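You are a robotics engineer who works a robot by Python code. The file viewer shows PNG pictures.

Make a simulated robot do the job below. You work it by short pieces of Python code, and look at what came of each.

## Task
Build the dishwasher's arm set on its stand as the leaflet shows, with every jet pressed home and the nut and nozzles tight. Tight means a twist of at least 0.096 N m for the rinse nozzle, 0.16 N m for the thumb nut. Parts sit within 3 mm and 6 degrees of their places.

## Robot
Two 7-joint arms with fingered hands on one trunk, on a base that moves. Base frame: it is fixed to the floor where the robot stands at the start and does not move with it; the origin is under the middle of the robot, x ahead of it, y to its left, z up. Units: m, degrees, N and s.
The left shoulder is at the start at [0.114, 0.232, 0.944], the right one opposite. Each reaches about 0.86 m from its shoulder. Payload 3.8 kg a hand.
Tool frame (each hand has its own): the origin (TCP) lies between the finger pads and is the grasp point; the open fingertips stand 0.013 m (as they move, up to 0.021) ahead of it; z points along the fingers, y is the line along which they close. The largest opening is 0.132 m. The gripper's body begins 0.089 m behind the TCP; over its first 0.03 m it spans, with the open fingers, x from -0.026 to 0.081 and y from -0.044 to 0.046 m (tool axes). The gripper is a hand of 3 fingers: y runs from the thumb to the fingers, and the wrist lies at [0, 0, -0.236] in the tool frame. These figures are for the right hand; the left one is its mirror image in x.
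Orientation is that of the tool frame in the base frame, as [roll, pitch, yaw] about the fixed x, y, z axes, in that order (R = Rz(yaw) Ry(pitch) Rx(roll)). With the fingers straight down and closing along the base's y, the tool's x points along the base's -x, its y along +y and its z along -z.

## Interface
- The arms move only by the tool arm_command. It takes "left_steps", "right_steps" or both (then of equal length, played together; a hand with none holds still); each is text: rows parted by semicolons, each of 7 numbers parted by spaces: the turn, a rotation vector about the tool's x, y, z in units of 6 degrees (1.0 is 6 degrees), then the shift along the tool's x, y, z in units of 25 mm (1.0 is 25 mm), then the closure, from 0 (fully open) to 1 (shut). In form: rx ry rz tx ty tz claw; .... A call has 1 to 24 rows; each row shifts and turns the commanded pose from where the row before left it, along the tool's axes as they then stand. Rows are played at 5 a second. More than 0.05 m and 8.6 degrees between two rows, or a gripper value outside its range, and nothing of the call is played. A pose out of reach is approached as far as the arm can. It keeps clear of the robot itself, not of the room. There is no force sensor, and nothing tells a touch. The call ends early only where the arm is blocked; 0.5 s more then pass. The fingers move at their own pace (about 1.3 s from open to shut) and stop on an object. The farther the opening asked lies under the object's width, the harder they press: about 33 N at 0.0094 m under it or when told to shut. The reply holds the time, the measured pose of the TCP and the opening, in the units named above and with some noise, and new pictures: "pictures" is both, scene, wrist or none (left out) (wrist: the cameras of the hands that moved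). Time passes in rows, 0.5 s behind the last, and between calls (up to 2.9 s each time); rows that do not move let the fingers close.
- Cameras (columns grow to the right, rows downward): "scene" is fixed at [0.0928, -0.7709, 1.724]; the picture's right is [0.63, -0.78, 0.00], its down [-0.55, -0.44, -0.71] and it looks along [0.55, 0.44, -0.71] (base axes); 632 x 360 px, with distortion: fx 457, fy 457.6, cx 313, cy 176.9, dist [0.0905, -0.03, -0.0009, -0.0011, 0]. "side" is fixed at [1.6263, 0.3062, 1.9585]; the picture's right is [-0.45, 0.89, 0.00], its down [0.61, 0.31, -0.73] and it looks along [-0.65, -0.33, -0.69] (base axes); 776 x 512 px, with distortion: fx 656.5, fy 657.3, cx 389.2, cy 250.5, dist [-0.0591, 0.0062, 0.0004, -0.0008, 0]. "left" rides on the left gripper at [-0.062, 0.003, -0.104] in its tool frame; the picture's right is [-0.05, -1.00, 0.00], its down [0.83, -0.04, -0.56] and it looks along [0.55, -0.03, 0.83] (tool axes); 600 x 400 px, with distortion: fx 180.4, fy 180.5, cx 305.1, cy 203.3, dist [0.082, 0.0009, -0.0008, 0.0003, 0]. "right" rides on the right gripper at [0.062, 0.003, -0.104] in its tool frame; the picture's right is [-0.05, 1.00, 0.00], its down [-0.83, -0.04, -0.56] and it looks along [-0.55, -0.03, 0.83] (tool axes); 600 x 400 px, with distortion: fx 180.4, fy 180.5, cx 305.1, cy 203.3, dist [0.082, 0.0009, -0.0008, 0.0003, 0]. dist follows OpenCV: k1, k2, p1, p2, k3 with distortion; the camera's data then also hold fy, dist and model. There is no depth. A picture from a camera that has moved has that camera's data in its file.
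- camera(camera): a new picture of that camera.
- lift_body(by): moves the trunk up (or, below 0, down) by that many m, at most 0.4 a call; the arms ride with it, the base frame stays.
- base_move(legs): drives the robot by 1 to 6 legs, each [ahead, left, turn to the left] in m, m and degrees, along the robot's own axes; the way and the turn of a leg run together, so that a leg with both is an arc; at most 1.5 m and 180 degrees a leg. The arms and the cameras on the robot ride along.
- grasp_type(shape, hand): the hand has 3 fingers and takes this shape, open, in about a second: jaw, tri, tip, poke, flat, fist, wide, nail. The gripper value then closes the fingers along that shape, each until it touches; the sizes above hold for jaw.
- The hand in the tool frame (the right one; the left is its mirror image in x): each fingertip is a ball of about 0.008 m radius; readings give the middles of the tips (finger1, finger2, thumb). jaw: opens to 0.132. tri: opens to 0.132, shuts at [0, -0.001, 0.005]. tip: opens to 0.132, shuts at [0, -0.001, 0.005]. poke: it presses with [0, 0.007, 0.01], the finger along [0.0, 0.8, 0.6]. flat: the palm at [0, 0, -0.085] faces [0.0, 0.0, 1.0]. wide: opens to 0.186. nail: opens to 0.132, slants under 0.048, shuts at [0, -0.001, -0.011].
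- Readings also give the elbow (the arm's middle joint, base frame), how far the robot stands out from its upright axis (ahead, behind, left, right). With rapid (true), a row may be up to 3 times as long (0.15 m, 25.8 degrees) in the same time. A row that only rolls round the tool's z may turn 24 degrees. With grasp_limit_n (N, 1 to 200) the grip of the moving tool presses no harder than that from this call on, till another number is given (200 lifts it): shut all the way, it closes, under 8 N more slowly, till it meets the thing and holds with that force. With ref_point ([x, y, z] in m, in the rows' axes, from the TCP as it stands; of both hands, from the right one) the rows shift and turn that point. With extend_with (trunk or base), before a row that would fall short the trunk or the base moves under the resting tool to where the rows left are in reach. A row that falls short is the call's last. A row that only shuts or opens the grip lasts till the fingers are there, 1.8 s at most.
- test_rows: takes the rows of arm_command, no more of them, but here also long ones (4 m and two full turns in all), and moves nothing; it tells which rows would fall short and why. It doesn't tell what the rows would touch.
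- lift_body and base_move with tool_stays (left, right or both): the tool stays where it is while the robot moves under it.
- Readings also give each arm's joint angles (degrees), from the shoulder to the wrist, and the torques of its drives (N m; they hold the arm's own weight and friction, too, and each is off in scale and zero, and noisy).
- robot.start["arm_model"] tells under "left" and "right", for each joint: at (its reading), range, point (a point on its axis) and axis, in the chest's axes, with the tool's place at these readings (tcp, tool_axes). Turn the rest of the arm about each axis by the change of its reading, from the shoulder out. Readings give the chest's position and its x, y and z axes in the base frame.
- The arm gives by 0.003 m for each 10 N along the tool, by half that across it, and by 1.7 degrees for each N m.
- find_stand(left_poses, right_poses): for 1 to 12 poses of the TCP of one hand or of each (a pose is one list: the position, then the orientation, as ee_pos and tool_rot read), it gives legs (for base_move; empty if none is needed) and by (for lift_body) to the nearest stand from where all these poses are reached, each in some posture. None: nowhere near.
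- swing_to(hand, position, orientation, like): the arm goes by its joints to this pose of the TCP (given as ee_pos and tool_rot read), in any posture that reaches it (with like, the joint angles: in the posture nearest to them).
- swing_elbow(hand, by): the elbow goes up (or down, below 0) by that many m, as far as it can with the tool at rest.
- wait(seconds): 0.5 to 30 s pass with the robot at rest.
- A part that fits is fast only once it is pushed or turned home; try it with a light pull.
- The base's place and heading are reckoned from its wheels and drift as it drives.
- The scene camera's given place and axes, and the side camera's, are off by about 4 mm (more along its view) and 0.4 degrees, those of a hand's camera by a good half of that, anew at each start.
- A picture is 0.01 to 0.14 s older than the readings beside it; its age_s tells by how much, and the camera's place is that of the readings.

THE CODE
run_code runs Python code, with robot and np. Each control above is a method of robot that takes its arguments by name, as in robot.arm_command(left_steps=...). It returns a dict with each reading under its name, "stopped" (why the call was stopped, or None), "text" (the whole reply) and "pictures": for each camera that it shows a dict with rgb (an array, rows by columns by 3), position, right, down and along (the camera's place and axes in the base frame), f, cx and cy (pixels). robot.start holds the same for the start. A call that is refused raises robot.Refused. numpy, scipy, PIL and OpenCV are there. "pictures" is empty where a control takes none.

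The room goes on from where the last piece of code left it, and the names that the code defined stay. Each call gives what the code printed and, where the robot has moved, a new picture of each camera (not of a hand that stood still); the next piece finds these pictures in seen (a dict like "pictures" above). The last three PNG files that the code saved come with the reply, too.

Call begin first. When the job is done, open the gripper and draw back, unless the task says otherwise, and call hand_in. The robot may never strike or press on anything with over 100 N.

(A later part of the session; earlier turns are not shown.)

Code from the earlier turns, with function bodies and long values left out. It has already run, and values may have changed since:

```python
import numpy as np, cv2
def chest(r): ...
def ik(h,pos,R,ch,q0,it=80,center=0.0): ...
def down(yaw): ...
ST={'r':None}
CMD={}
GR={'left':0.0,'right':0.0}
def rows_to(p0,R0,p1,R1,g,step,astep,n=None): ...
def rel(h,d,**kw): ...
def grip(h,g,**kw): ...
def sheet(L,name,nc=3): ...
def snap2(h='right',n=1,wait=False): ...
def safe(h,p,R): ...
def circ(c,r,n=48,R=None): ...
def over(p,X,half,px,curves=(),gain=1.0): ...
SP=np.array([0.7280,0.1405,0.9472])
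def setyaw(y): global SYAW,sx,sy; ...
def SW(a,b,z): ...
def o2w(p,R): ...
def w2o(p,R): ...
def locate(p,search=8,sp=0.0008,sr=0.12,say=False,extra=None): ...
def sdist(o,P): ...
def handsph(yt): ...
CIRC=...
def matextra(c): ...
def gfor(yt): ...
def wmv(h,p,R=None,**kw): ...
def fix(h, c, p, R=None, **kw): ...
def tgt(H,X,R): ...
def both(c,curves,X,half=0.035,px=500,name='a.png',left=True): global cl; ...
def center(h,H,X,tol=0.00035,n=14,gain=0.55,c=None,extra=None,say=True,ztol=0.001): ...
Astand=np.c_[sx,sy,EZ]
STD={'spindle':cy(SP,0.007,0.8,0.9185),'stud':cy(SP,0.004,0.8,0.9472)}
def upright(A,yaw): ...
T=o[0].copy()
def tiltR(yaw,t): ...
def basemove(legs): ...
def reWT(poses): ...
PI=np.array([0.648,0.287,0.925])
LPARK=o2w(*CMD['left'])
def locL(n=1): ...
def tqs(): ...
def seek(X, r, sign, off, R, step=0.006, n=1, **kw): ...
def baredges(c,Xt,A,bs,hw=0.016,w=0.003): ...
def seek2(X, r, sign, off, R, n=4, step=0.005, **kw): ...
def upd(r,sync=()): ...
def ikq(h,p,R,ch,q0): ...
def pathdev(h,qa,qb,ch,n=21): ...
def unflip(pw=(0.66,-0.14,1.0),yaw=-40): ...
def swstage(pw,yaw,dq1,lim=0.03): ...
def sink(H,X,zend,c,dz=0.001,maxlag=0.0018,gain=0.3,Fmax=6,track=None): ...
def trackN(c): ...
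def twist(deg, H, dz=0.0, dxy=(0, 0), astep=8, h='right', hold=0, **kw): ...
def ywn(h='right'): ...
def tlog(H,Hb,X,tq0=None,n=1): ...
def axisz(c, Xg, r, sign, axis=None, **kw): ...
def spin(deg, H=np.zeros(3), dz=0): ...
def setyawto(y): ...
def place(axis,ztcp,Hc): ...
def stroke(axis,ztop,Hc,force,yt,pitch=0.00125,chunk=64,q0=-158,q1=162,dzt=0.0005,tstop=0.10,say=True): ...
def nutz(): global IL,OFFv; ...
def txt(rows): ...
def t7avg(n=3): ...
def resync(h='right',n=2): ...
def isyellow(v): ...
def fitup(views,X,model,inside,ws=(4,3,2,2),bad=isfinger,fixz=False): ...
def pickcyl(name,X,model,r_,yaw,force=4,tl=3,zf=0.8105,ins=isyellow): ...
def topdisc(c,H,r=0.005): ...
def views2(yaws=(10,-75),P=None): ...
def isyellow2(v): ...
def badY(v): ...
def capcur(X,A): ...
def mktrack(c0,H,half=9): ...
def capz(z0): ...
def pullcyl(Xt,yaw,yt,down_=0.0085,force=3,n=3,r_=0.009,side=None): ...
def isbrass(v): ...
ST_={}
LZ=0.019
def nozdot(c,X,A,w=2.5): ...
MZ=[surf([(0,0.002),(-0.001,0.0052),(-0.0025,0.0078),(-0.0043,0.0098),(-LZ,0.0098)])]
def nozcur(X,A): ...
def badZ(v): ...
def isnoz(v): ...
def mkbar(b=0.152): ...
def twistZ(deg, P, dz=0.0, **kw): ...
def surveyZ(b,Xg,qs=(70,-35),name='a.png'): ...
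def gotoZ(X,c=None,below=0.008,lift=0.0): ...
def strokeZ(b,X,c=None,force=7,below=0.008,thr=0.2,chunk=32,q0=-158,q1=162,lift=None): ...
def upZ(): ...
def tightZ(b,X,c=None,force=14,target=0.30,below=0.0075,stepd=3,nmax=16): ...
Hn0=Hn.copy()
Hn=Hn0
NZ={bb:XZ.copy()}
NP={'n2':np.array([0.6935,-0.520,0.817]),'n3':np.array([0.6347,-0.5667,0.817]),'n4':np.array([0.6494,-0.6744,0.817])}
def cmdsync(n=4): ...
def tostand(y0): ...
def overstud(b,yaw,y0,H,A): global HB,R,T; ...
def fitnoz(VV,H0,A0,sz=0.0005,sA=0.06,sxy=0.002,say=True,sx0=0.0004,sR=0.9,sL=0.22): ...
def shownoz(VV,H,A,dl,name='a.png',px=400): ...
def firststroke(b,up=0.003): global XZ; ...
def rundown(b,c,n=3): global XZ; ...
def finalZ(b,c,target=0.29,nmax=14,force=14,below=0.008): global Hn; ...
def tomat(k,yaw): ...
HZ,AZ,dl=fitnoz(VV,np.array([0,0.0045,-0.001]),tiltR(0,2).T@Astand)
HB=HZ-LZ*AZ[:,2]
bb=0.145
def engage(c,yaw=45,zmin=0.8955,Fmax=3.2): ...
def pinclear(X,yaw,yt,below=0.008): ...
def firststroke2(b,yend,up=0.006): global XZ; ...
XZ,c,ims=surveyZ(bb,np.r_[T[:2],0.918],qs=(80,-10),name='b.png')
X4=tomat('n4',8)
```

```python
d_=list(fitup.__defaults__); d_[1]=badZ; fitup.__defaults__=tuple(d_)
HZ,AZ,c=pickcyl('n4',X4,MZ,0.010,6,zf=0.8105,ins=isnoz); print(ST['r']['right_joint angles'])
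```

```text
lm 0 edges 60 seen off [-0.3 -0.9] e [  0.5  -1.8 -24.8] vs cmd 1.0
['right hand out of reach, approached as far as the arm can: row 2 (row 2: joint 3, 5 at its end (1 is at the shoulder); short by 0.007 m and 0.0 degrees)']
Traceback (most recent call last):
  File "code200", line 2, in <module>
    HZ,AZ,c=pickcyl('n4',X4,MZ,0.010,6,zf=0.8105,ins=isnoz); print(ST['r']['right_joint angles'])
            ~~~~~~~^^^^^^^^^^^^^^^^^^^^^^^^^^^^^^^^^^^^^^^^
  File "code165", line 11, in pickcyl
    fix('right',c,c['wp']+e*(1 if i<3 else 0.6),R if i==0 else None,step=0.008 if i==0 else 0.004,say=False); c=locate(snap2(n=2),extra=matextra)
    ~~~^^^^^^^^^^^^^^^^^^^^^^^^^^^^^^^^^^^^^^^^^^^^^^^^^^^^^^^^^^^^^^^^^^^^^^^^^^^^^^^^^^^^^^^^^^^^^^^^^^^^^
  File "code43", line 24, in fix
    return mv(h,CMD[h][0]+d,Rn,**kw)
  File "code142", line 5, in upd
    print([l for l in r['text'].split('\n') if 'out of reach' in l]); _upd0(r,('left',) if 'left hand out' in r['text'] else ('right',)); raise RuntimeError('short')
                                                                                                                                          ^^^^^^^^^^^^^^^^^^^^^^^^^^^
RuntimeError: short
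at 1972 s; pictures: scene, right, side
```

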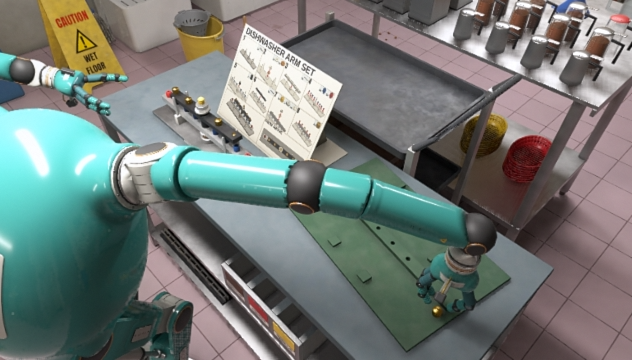

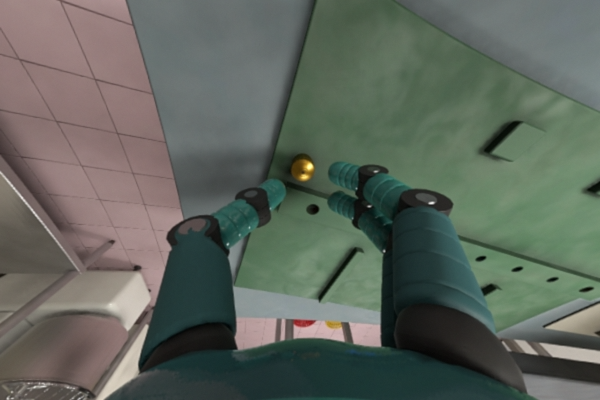

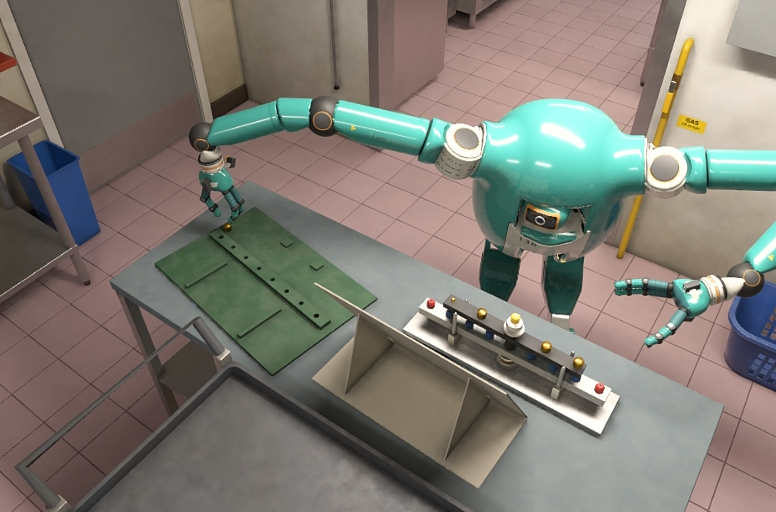

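```python
print(ST['r']['right_joint angles'],o2w(*CMD['right'])[0])
wmv('right',[0.655,-0.62,0.885],down(0),step=0.015); cmdsync(4)
for tl in(0,-1.5):
    for yaw in(6,0):
        p0,R0=CMD['right']; rows=[]
        for pw in (X4+[0,0,0.04],X4+[0,-0.006,-0.004]):
            p1,R1=w2o(pw,tiltR(yaw,tl)); rows+=list(rows_to(p0,R0,p1,R1,GR['right'],0.02,7)); p0,R0=p1,R1
        ch=chest(ST['r']); q=ik('right',p1,R1,ch,np.array(ST['r']['right_joint angles']))
        print(tl,yaw,robot.test_rows(right_steps=txt(rows))['text'].split('\n')[0],np.round(q[0]),q[1])
```

```text
[100.7, 115.4, -145.8, 35.5, 162.3, -76.5, -157.3] [ 0.6495 -0.6738  0.8514]
right t=1973.5 p=[ 0.6543 -0.62    0.8856] rpy=[-179.8   -0.3 -179.9] open=0.0291 q=[87.9, 132.4, -105.5, 66.4, 130.8, -71.8, -127.9] err_mm=[-1.1  1.4  0.8] errdeg=[-0.2  0.3  0.1]
cmdsync [-1.7  1.3  0.5]
0 6 every row is in reach [  91.  112. -147.   40.  164.  -68. -161.] 0.05732523946237343
0 0 every row is in reach [  91.  112. -147.   40.  164.  -68. -155.] 0.057363621009942745
-1.5 6 every row is in reach [  99.  116. -147.   43.  162.  -65. -156.] 0.00017377385557620955
-1.5 0 every row is in reach [  99.  115. -147.   43.  162.  -65. -150.] 0.00017057108718994993
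at 1976 s; pictures: scene, right, side
```

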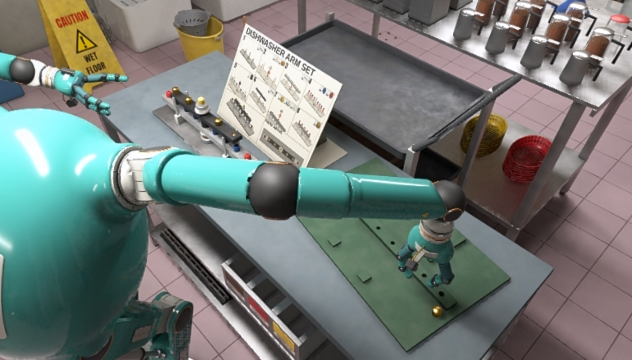

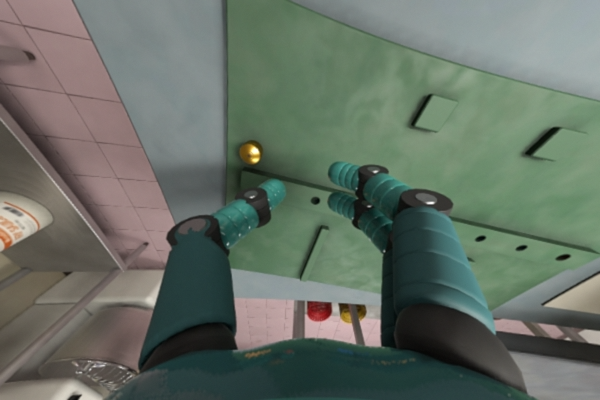

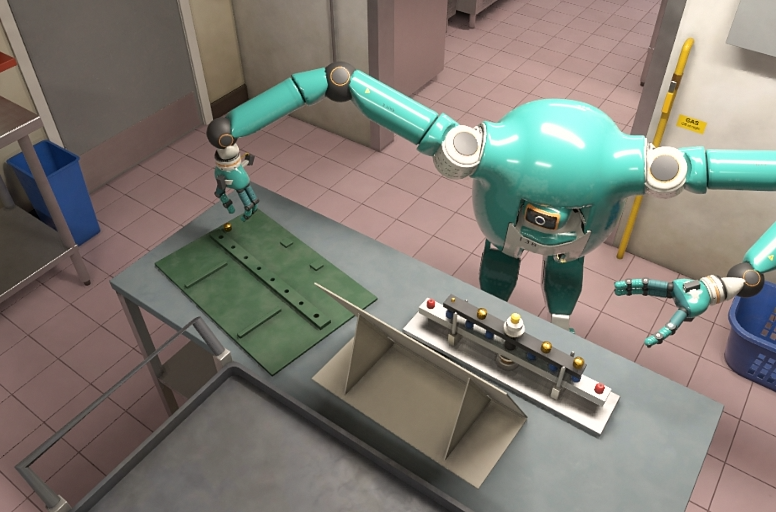

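```python
wmv('right',[0.66,-0.56,0.90],down(0),step=0.02,say=False)
basemove([[-0.014,-0.04,0]])
cmdsync(4)
wmv('right',X4+[0,0,0.06],down(6),step=0.02); cmdsync(4)
c=locate(snap2(n=2),extra=matextra,say=True); o=fitup([c],X4,MZ,isnoz,fixz=True); print(o,(o[0]-X4)*1000)
sheet([over(c,X4,0.05,500,nozcur(X4,np.eye(3))+[circ(CIRC['h7'][0],0.0064,12)])],'a.png')
```

```text
[0.2565, 0.0243, 18.1] None
right t=1978.3 p=[ 0.6613 -0.6033  0.8974] rpy=[-179.7    0.1 -179.8] open=0.0291 q=[83.9, 138.8, -95.8, 83.1, 125.8, -69.9, -115.6] err_mm=[0. 0. 0.] errdeg=[0. 0. 0.]
left t=1978.3 p=[0.5989 0.3152 0.9416] rpy=[-179.8  -74.9  -54.1] open=0.1305 q=[75.4, 110.2, -71.9, 132.3, 20.9, 28.4, -34.1] err_mm=[0. 0. 0.] errdeg=[0. 0. 0.]
cmdsync [-1.2  1.1  0.7]
right t=1981.8 p=[ 0.6498 -0.6747  0.8771] rpy=[ 179.8    0.1 -174.1] open=0.0291 q=[91.3, 130.8, -110.3, 61.9, 132.5, -72.0, -137.1] err_mm=[1.2 1.1 0.3] errdeg=[ 0.2 -0.1 -0.1]
cmdsync [-0.2  0.3  1.1]
loc right n 0 res 0.00 dev mm [0. 0. 0.] deg [0. 0. 0.] tcp [ 0.648  -0.6737  0.8784]
(array([ 0.6486, -0.6741,  0.817 ]), 51, np.float64(0.18834322114030022), np.float64(0.012057473411525124)) [ 0.3809  0.3266 -0.    ]
at 1984 s; pictures: scene, right, left, side, a.png
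```

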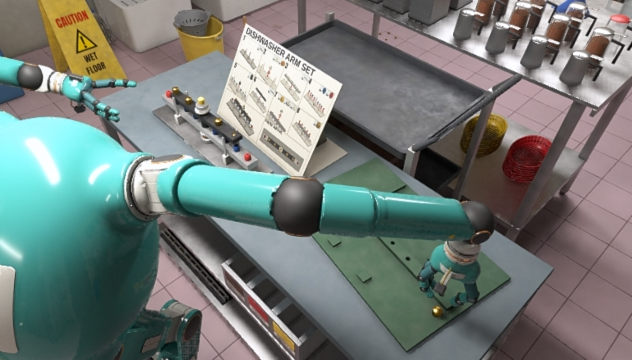

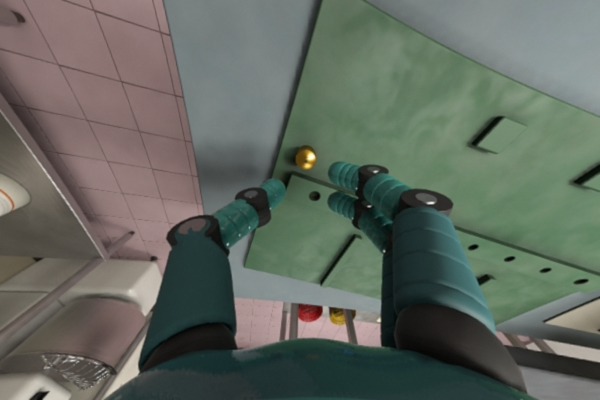

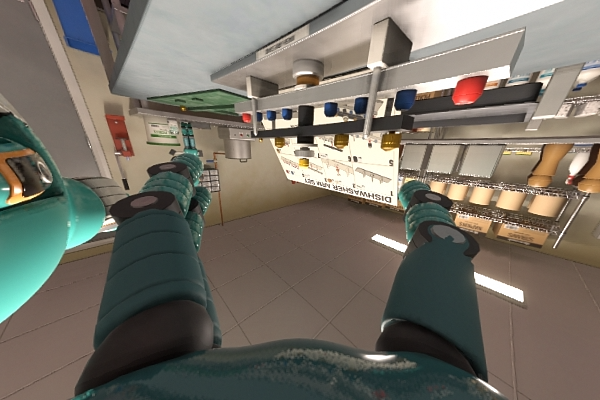

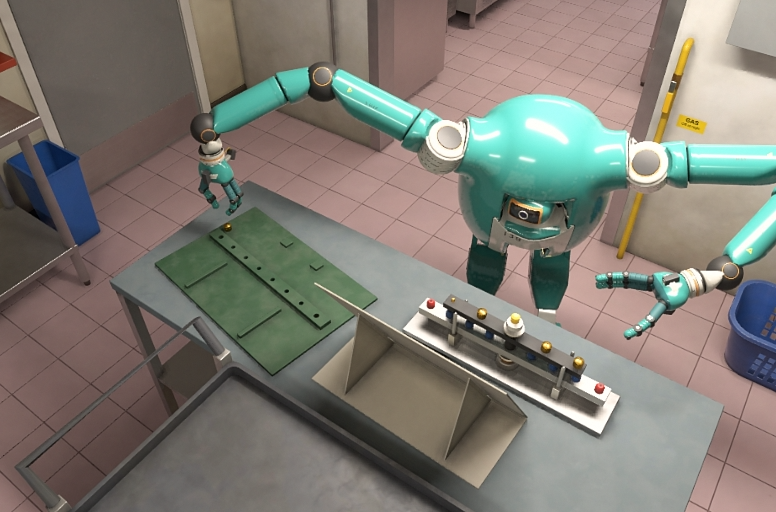

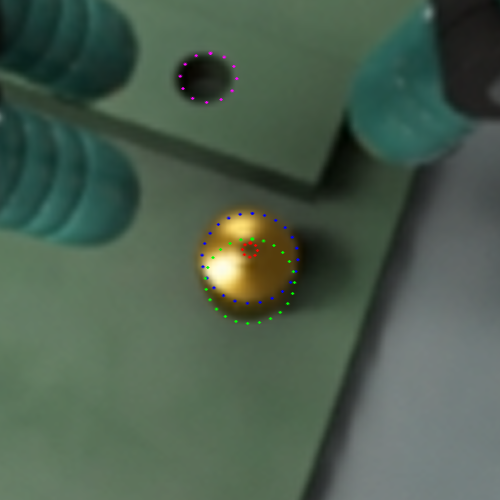

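```python
HZ,AZ,c=pickcyl('n4',o[0],MZ,0.010,6,tl=2,zf=0.8103,ins=isnoz); print(ST['r']['right_joint angles'])
```

```text
lm 0 edges 60 seen off [0.6 0. ] e [  0.6  -0.6 -23.7] vs cmd -0.3
lm 0 edges 75 seen off [ 1.2 -0.2] e [  0.   -0.9 -11.6] vs cmd -0.6
lm 0 edges 69 seen off [ 0.6 -0.3] e [-0.8  0.5 -6.2] vs cmd -0.4
lm 0 edges 62 seen off [1.2 0.5] e [1.3 0.  0.3] vs cmd -0.7
lm 0 edges 70 seen off [0.2 0.3] e [ 0.2 -0.5  0.4] vs cmd -1.0
tips [ 0.015   0.0057  0.0142  0.0049 -0.0141  0.0043] 0.0104 H [ 0.   2.9 -2.3] was [-0.1  1.2 -2.3]
fit H [ 0.72  2.85 -2.18] axis [ 0.046  0.015 -0.999] lean 2.8 n [38] med 0.06 dil [0.33] left du [0. 0.]
tips [ 0.015   0.0057  0.0142  0.0049 -0.0141  0.0043] 0.0112
[94.8, 127.4, -118.2, 58.6, 136.9, -70.3, -140.6]
at 1994 s; pictures: scene, right, side, a.png
```

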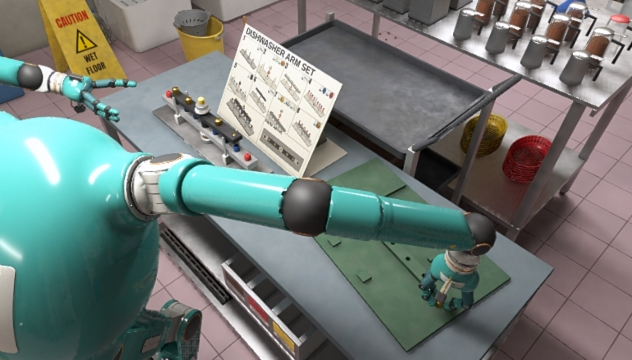

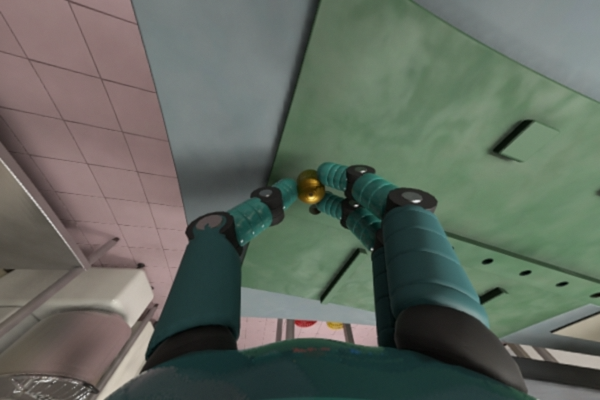

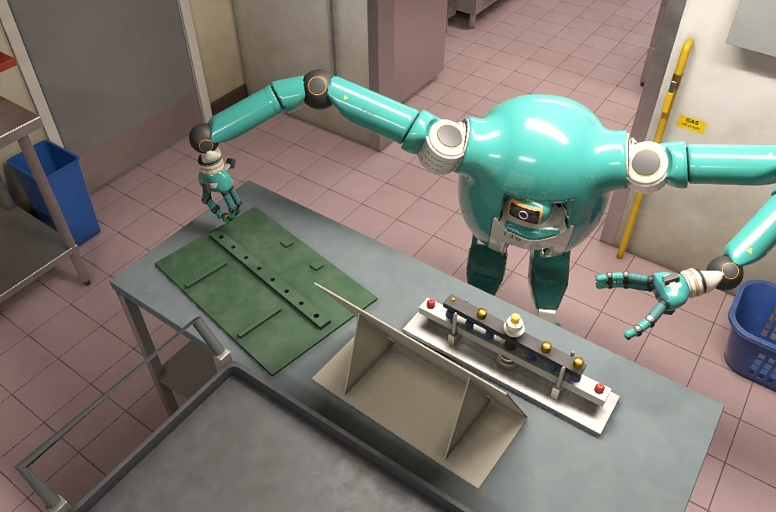

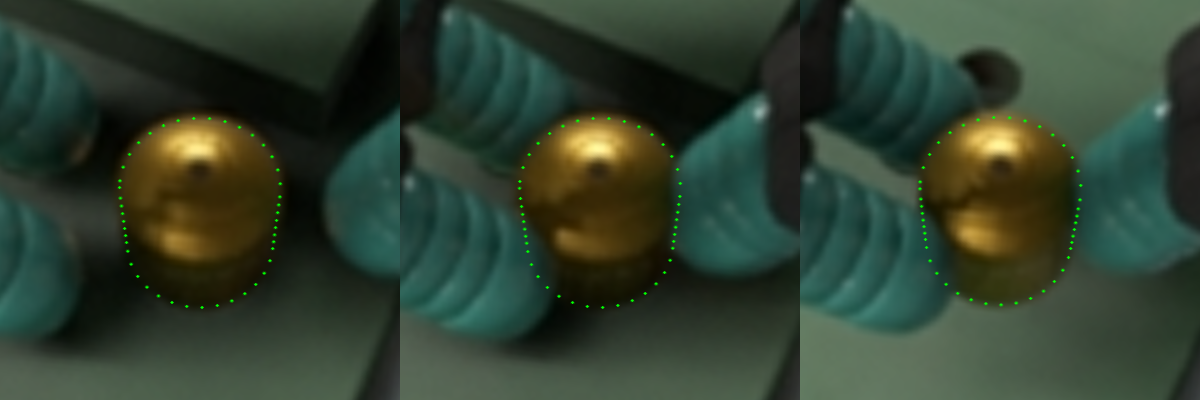

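```python
wmv('right',[0.66,-0.65,0.89],down(6),step=0.015,say=False); wmv('right',[0.71,-0.47,0.92],down(6),step=0.02,say=False)
basemove([[0.009,0.041,0]]); cmdsync(4)
wmv('left',LPARK[0],LPARK[1],say=False)
tostand(6); print(ST['r']['right_joint angles'])
cs=reWT([(np.array([0.66,0.2,0.99]),down(6)),(np.array([0.68,0.08,1.0]),down(-30)),(np.array([0.66,0.0,1.0]),down(20)),(np.array([0.65,0.2,0.99]),down(-10))])
print([(c['dev'][:3]*1000).round(1) for c in cs])
VV=views2(P=PI+[0,0,0.006]); print([v[0]['n'] for v in VV])
HZ,AZ,dl=fitnoz(VV,np.array([0,0.003,-0.002]),tiltR(0,2).T@Astand); shownoz(VV,HZ,AZ,dl,px=450); HB=HZ-LZ*AZ[:,2]
```

```text
[0.2472, 0.0701, 17.7] None
right t=1998.6 p=[ 0.7085 -0.4301  0.9173] rpy=[ 179.8    0.  -174.1] open=0.0112 q=[81.6, 137.7, -78.0, 101.7, 119.4, -72.9, -94.9] err_mm=[0. 0. 0.] errdeg=[0. 0. 0.]
left t=1998.6 p=[0.5933 0.3576 0.9411] rpy=[-179.9  -74.9  -54. ] open=0.1305 q=[75.4, 110.1, -71.9, 132.3, 20.9, 28.4, -34.1] err_mm=[0. 0. 0.] errdeg=[0. 0. 0.]
cmdsync [-0.5 -0.   0.6]
[121.2, 41.7, -63.1, 106.6, 104.5, -100.6, 16.2]
loc right n 120 res 0.09 dev mm [-0.4 -0.5 -0.7] deg [-0.04 -0.05  0.01] tcp [0.6606 0.1999 0.9908]
loc right n 89 res 0.10 dev mm [ 0.1 -0.5 -1. ] deg [-0.   -0.05 -0.04] tcp [0.679  0.0803 0.9983]
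loc right n 142 res 0.09 dev mm [ 0. -1. -0.] deg [-0.07 -0.12 -0.  ] tcp [ 0.6594 -0.0003  0.9995]
loc right n 97 res 0.09 dev mm [ 0.8  0.2 -1. ] deg [-0.17 -0.11 -0.05] tcp [0.6505 0.2016 0.9886]
WT [-0.0005  0.001  -0.0004 -0.0001] [ 1.2  0.1 -0.1 -0.3  0.1  0.1  0.6  0.2  0.1  1.  -1.3 -0.3 -1.3 -1.3  0.7  0.3]
[array([-0.5, -0.1,  0.1]), array([-0. , -0.1, -0.2]), array([-0. , -0.5,  0.7]), array([ 0.5,  0.5, -0.2])]
[35, 43, 13, 37]
fit H [ 0.12  3.57 -2.31] axis [ 0.006  0.036 -0.999] bottom [ 0.01  2.89 16.68] n [69, 34, 82, 59] left dz [-0.  -0.5  0.   0.6] lat 0.06
at 2022 s; pictures: scene, right, left, side, a.png
```

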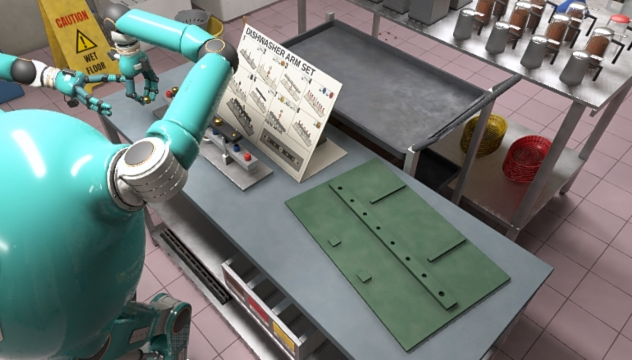

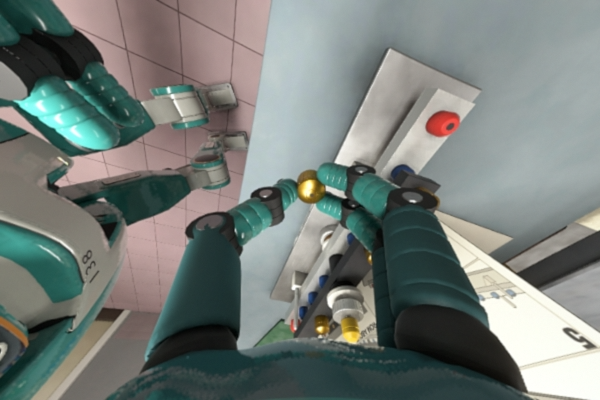

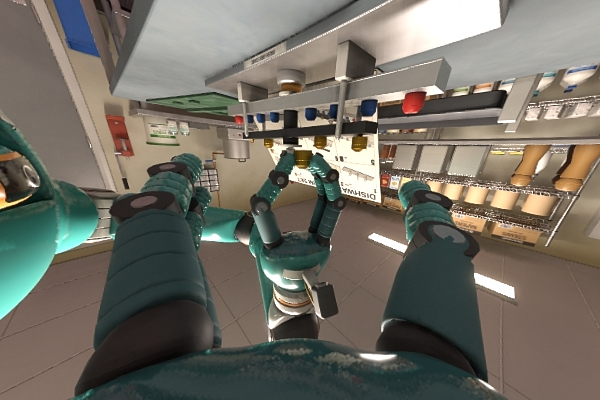

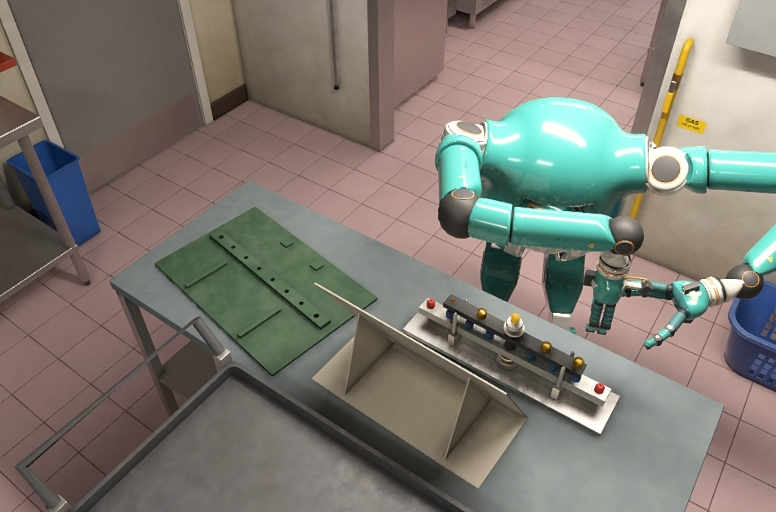

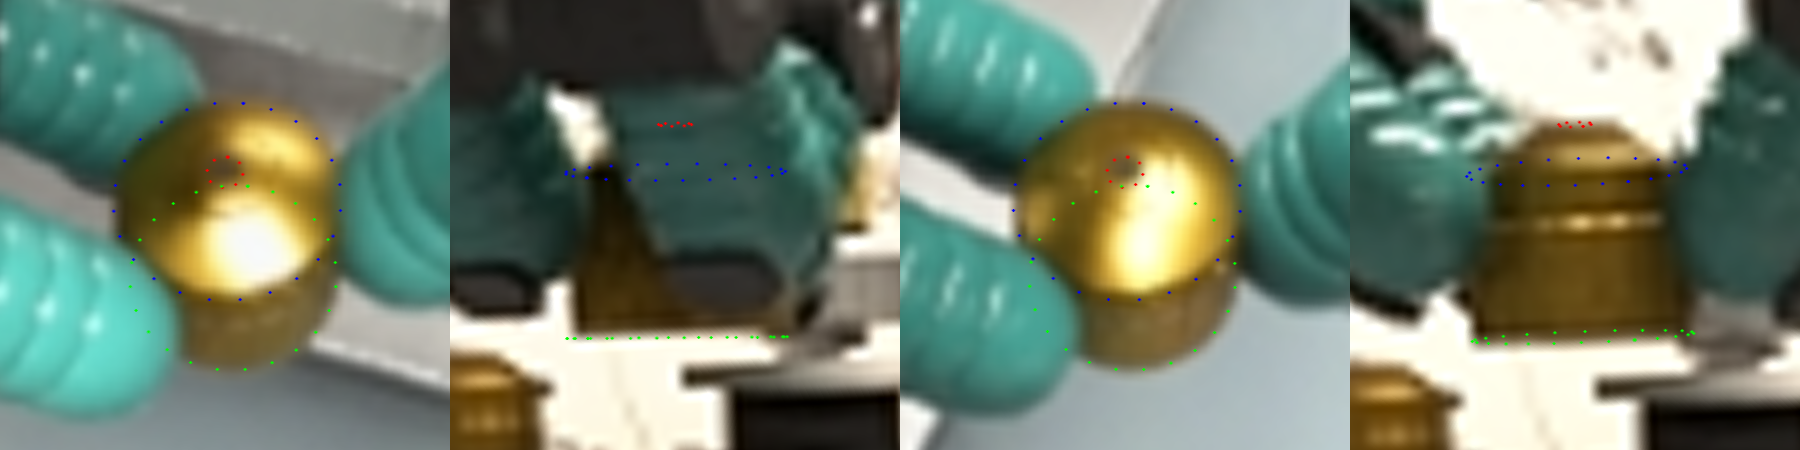

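```python
bb=-0.145; ST_[bb]=ST_[bb]+[0.001,0.0005,0.0055]; c=overstud(bb,41,-75,HZ,AZ); print(ST['r']['right_joint angles'])
```

```text
stud [ 0.7095 -0.0031  0.9148] moved [ 0.92 -0.3   1.13] (96, np.float64(0.25227994592239866), np.float64(-0.4480422171118119)) [75, 84, 133]
[103.9, 78.2, -48.7, 119.2, 109.2, -104.4, -43.5]
at 2032 s; pictures: scene, right, side, b.png
```

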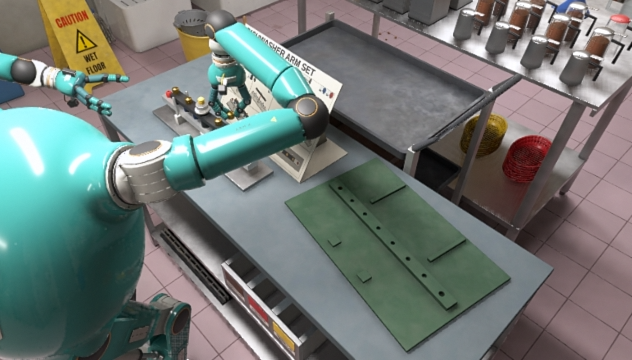

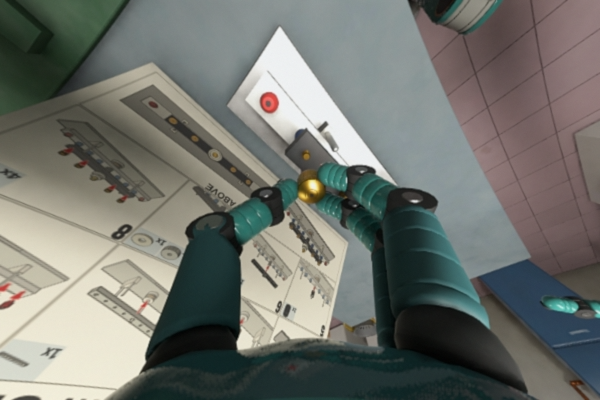

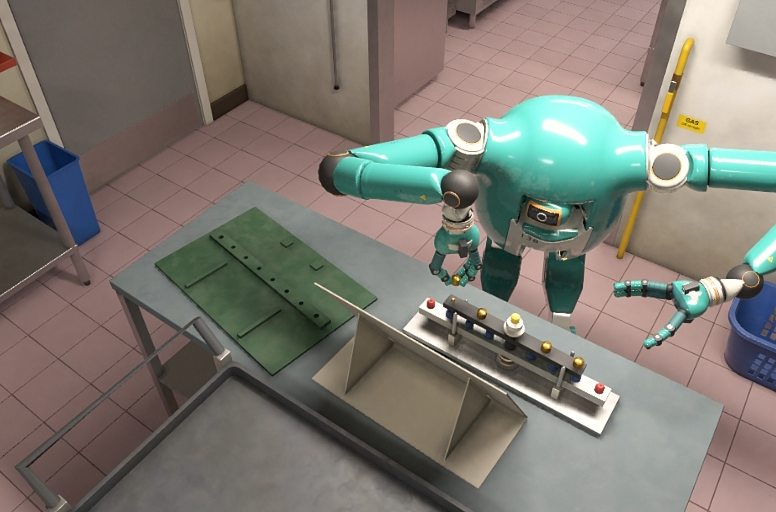

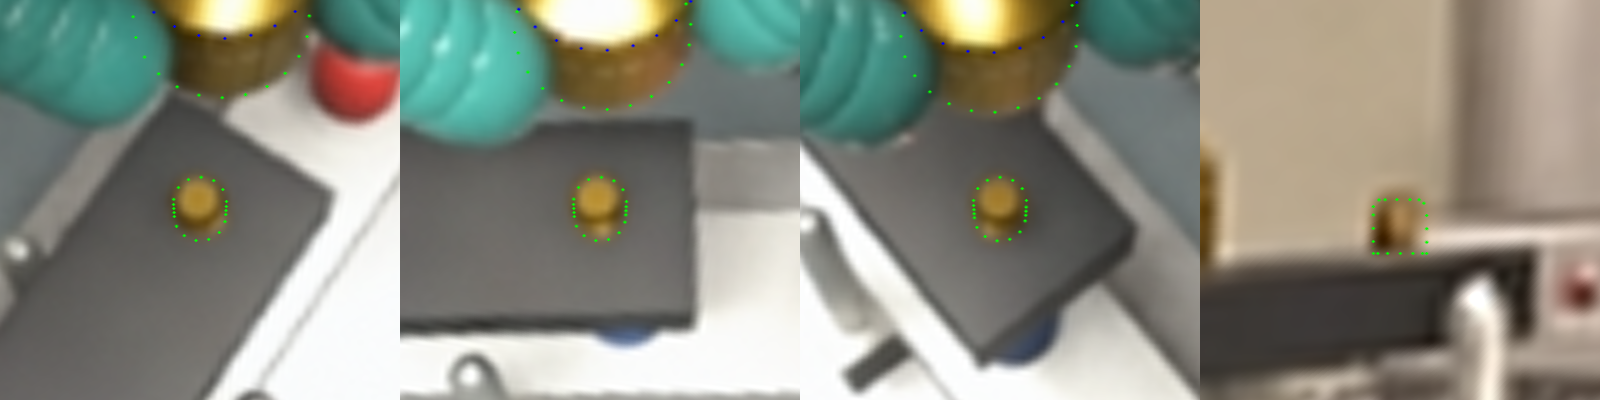

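```python
c,ok=engage(c,yaw=41,zmin=0.9075,Fmax=3.0)
if ok:
    T=T-0.0008*sy; c,ok=sink(HB,T,0.8955,c,dz=0.0013,maxlag=0.0028,Fmax=2.5,gain=0.3,track=mktrack(c,HZ+[0,0,0.004],8))
    both(c,nozcur(c['wp']+c['wR']@HZ,c['wR']@AZ),c['wp']+c['wR']@HB+[0,0,0.005],half=0.03)
```

```text
center [0.89, 0.6] err [-0.55  0.24 -0.08] n 98 res 0.08
center [0.6, 0.6, 0.82, 0.49, 0.65, 0.7, 0.68, 0.45, 0.31] err [-0.24  0.21 -0.22] n 95 res 0.08
  z 0.9154 lag -0.4 lat [ 0.34 -0.09] F [ 0.1  0.2 -1.5] fz 1.6 t7 0.080 (0.0, 0.0, 1.0)
  z 0.9142 lag -0.4 lat [ 0.36 -0.04] F [-0.1 -0.  -1. ] fz 1.2 t7 0.090 (-0.2, -0.2, 0.99)
  z 0.9131 lag -0.3 lat [ 0.36 -0.  ] F [ 0.2  0.3 -1.4] fz 1.3 t7 0.090 (-0.6, -0.4, 0.99)
  z 0.9119 lag -0.3 lat [0.38 0.18] F [ 0.1 -0.2 -1.2] fz 1.4 t7 0.080 (-0.6, -0.4, 0.99)
  z 0.9106 lag -0.4 lat [0.42 0.49] F [-0.  -0.6 -1.1] fz 1.5 t7 0.100 (-0.6, -0.4, 0.99)
  z 0.9094 lag -0.4 lat [0.99 0.04] F [ 0.  -0.9 -0.7] fz 1.1 t7 0.040 (-0.4, -0.2, 1.0)
  z 0.9091 lag 0.5 lat [ 0.34 -0.02] F [ 0.3 -1.3 -0.6] fz 0.8 t7 0.120 (-0.2, -0.2, 1.0)
  z 0.9080 lag 0.5 lat [ 0.53 -0.02] F [ 0.1 -0.2 -1.4] fz 1.6 t7 0.060 (-0.6, -0.2, 0.99)
loc left n 81 res 0.14 dev mm [-1.1  2.7  1.9] deg [-0.04 -0.34  0.1 ] tcp [0.6012 0.3599 0.9394]
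  z 0.9067 lag 0.1 lat [-0.14  0.52] F [ 0.1 -0.7  0.5] fz -0.4 t7 0.120 (0.2, 0.2, 1.0)
  z 0.9052 lag -0.2 lat [-0.02  0.43] F [ 0.1  0.7 -0.4] fz 0.1 t7 0.040 (0.0, 0.2, 1.0)
  z 0.9031 lag -1.0 lat [-0.17  0.23] F [ 0.1  1.  -0.3] fz -0.1 t7 0.070 (0.0, 0.4, 0.99)
  z 0.9023 lag -0.5 lat [-0.21  0.2 ] F [ 0.1  0.8 -0.6] fz 0.2 t7 0.070 (0.0, 0.4, 0.98)
  z 0.9014 lag -0.0 lat [-0.25  0.17] F [ 0.1  0.6 -0.8] fz 0.5 t7 0.070 (0.2, 0.4, 0.98)
  z 0.9000 lag -0.2 lat [-0.89  0.04] F [-0.3 -0.8 -0.4] fz 0.9 t7 0.120 (0.4, 1.0, 0.97)
  z 0.8989 lag 0.1 lat [-0.9   0.14] F [-0.  -0.1 -1.5] fz 1.6 t7 0.050 (0.2, 0.8, 0.97)
  z 0.8976 lag 0.0 lat [-0.29 -0.01] F [-0.2 -1.2 -0.5] fz 0.9 t7 0.050 (0.6, 1.2, 0.96)
  z 0.8968 lag 0.5 lat [-0.17  0.12] F [ 0.1  0.2 -2.1] fz 2.0 t7 0.030 (0.4, 1.2, 0.96)
  z 0.8964 lag 0.9 lat [-0.11  0.15] F [-0.   0.3 -2.4] fz 2.3 t7 0.080 (0.4, 1.2, 0.96)
loc left n 72 res 0.13 dev mm [-1.3  3.   2.1] deg [-0.04 -0.29  0.04] tcp [0.601  0.3602 0.9397]
at 2047 s; pictures: scene, right, side, a.png
```

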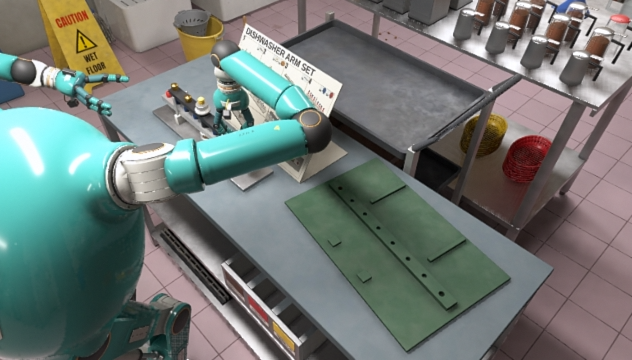

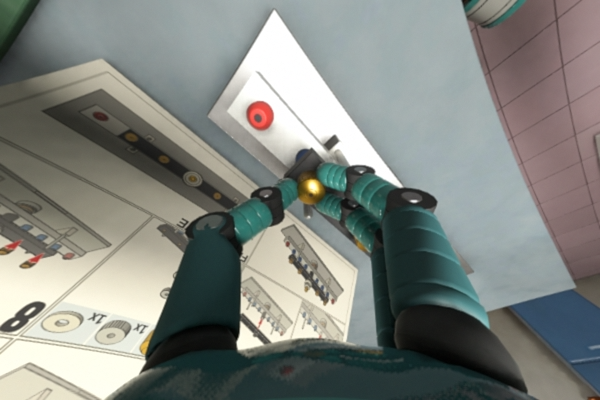

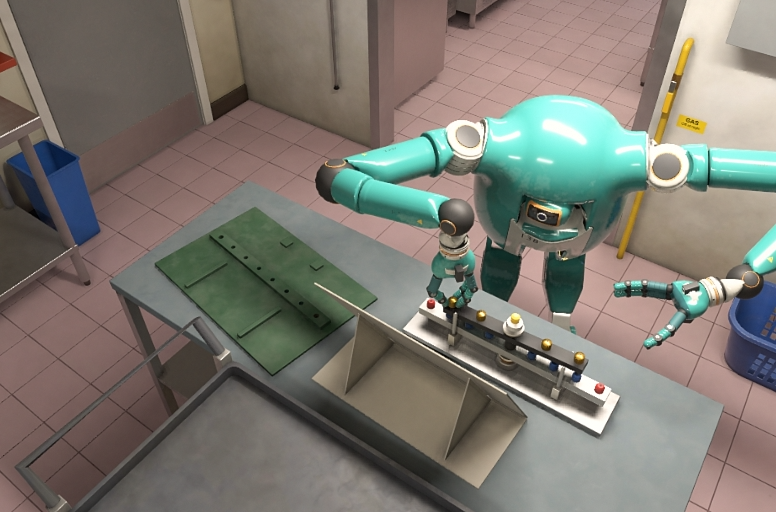

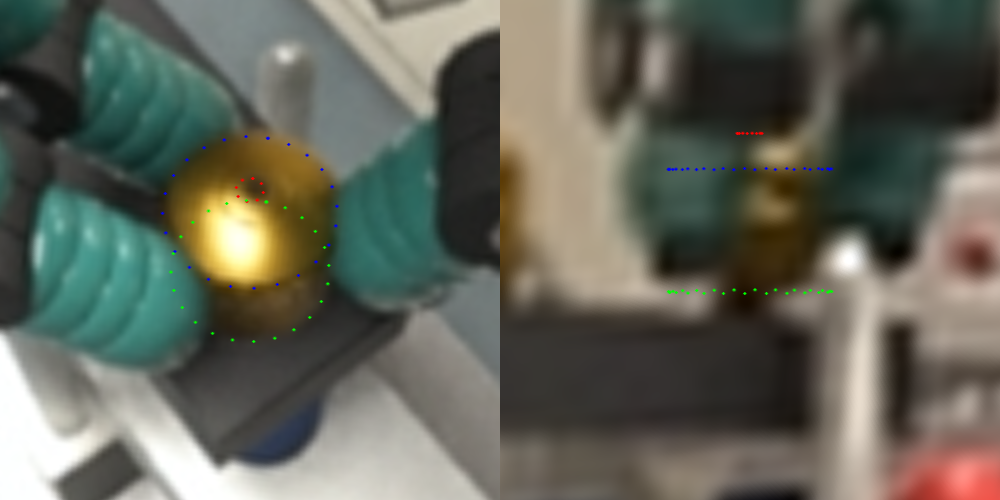

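```python
c=firststroke2(bb,-165,up=0.0075)
upZ(); wmv('right',o2w(*CMD['right'])[0],down(ywn()),say=False)
XZ,c,ims=surveyZ(bb,np.r_[T[:2],0.9225],qs=(80,-42),name='b.png'); NZ[bb]=XZ.copy(); print(ywn())
```

```text
yaw 1 q7 -4 n 47 z 0.8955 cmdz 0.8942 lat [0.2 0.5] cmdlat [1.2 0.2] t7 0.13 t56 [-0.1, 0.0] lag -0.04 op 0.0112 
yaw -23 q7 21 n 76 z 0.9025 cmdz 0.9017 lat [1.3 0.9] cmdlat [1.3 0.7] t7 0.09 t56 [0.0, -0.11] lag 0.17 op 0.0103 
t7 [0.06, 0.13, 0.09, 0.05, 0.14, 0.05, 0.13, 0.12]
yaw -165 q7 165 n 17 z 0.9021 cmdz 0.9012 lat [0.5 0.9] cmdlat [1.2 0.6] t7 0.12 t56 [-0.16, 0.3] lag 0.10 op 0.011 
nozzle top [ 0.7107 -0.0031  0.922 ] [2.9 0.4] (156, np.float64(0.18476819896537858), np.float64(0.12240366569308929)) n [54, 124]
41.80000000000001
at 2063 s; pictures: scene, right, side, a.png, b.png
```

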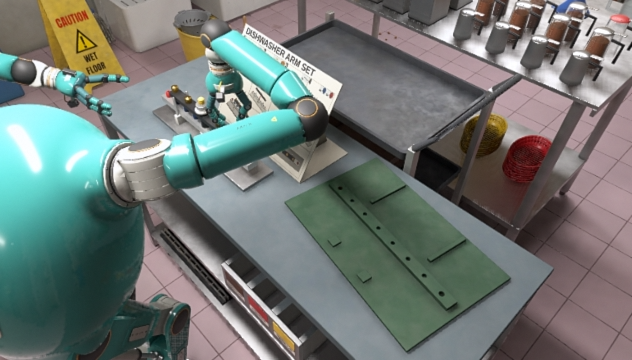

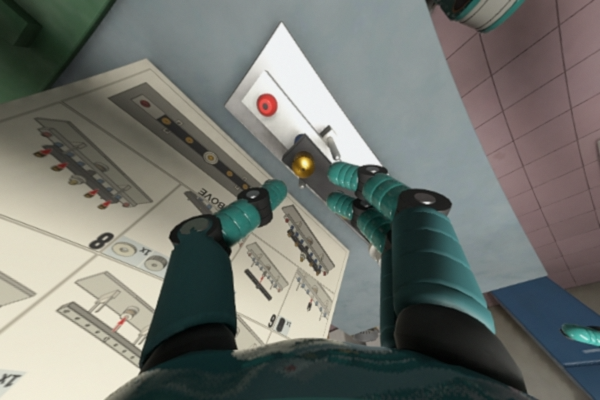

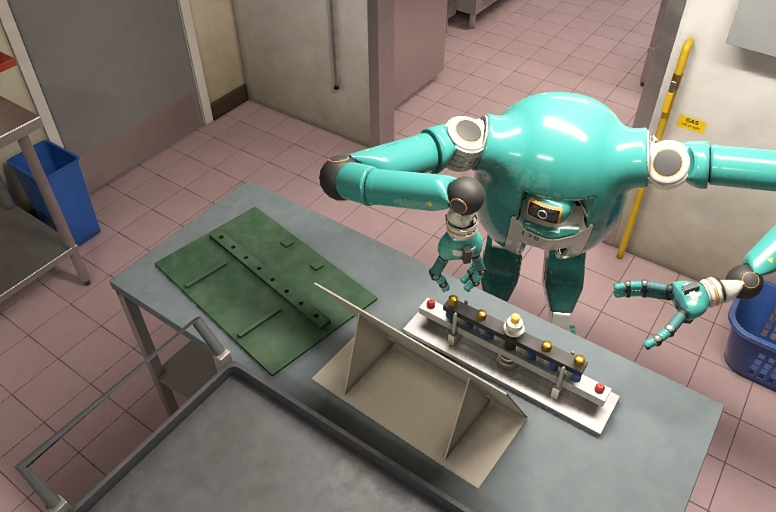

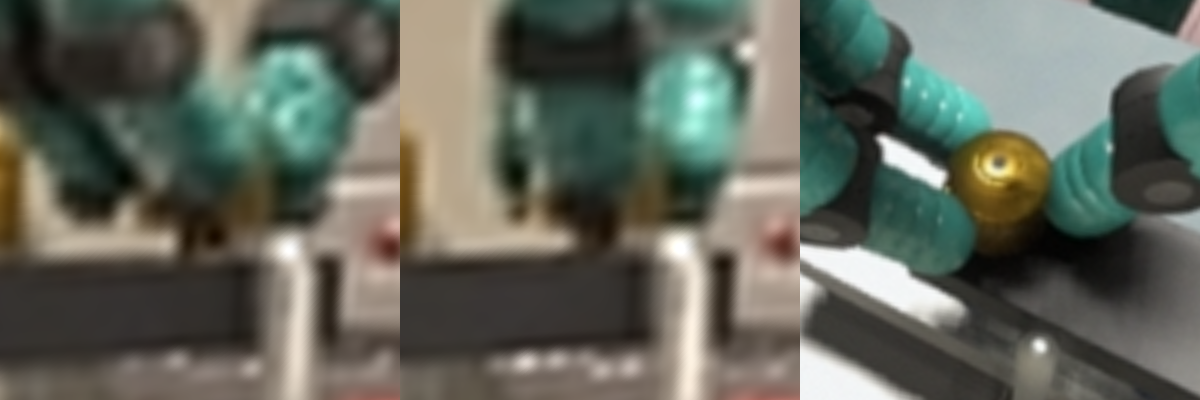

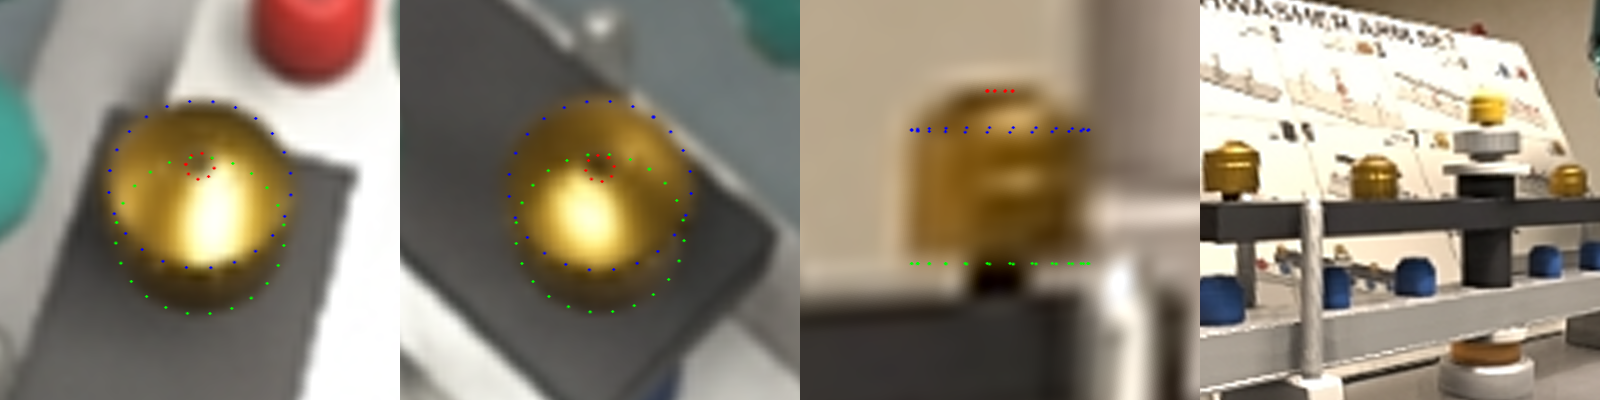

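```python
def strokeZ2(b,X,c,y0,y1,force=7,below=0.008,thr=0.2,chunk=32,lift=0.011):
    c=gotoZ(X,c,below,lift); e=X-[0,0,below-lift]-(c['wp']+c['wR']@Hn)
    print('pin clearance at the start %.1f'%(1000*pinclear(X,y0,0.0195)))
    grip('right',gfor(0.0195),say=False)
    twist(-((y0-ywn())%360),Hn); rel('right',[0,0,-lift],step=0.004,say=False); tot=(y0-y1)
    grip('right',1.0,grasp_limit_n=force,hold=6,say=False); tips0=np.array(ST['r']['right_fingertips']); log=[]; done=0; rise=False; a=(X-SP)@sx+0.0003
    while done<tot-1:
        d=min(chunk,tot-done); r=twist(d,Hn,dz=-0.001*d/360+(0.002 if done==0 else 0),dxy=(-a*sx[:2] if done==0 else (0,0))); done+=d; log.append(r['right_joint torques'][6])
        if log[-1]>thr: rise=True; break
    print('start err',(e*1000).round(1),'t7',log,'tips',tips0[:,1:].ravel(),'->',np.array(r['right_fingertips'])[:,1:].ravel())
    return done,rise
def upZ2():
    rel('right',[0,0,0.002],step=0.002,say=False); grip('right',gfor(0.019),say=False,hold=2); rel('right',[0,0,0.012],step=0.004,say=False); rel('right',[0,0,0.030],step=0.012,say=False)
def rundown2(b,c,y0,y1,n,qs,qf):
    global XZ
    allim=[]; rise=False
    for i in range(n):
        done,rise=strokeZ2(b,XZ,c,y0,y1); upZ2(); XZ,c,ims=surveyZ(b,np.r_[SW(0,b,0)[:2],XZ[2]-0.001*done/320],qs=qf if rise else qs,name=None); allim+=ims
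        if rise: print('torque rose after',done,'in stroke',i+1); break
    sheet(allim,'a.png',3); return c,rise
print(ST['r']['right_joint angles'][6],ywn())
c,rise=rundown2(bb,c,160,-165,3,(80,-42),(-42,57)); print(rise)
```

```text
-42.1 41.80000000000001
pin clearance at the start 6.1
start err [-0.3 -0.3  0.2] t7 [0.13, 0.11, 0.12, 0.14, 0.13, 0.03, 0.04, 0.05, 0.11, 0.04, 0.1] tips [ 0.0142  0.0046  0.0126  0.0061 -0.0141  0.0037] -> [ 0.0142  0.0046  0.0127  0.0064 -0.0126  0.0044]
nozzle top [ 0.7087 -0.0038  0.9212] [ 0.9 -0.6] (154, np.float64(0.212822805529312), np.float64(0.18860100753368877)) n [54, 122]
pin clearance at the start 7.4
start err [ 0.3 -0.2 -0.1] t7 [0.13, 0.14, 0.05, 0.11, 0.04, 0.13, 0.06, 0.06, 0.1, 0.13, 0.1] tips [ 0.015   0.0052  0.0134  0.0048 -0.0144  0.0041] -> [ 0.015   0.0052  0.0133  0.0052 -0.0143  0.0037]
nozzle top [ 0.7086 -0.0037  0.9198] [ 0.9 -0.5] (157, np.float64(0.20685723994550448), np.float64(0.1737832705433484)) n [55, 122]
pin clearance at the start 7.4
start err [-0.2  0.3 -0.4] t7 [0.07, 0.04, 0.13, 0.11, 0.11, 0.15, 0.04, 0.23] tips [ 0.0139  0.006   0.0152  0.0048 -0.0139  0.0041] -> [ 0.011   0.0047  0.0152  0.0048 -0.0138  0.0036]
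nozzle top [ 0.7075 -0.0038  0.9199] [-0.2 -0.7] (165, np.float64(0.28276718737780976), np.float64(0.31368874122544294)) n [128, 78]
torque rose after 256 in stroke 3
True
at 2147 s; pictures: scene, right, side, a.png
```

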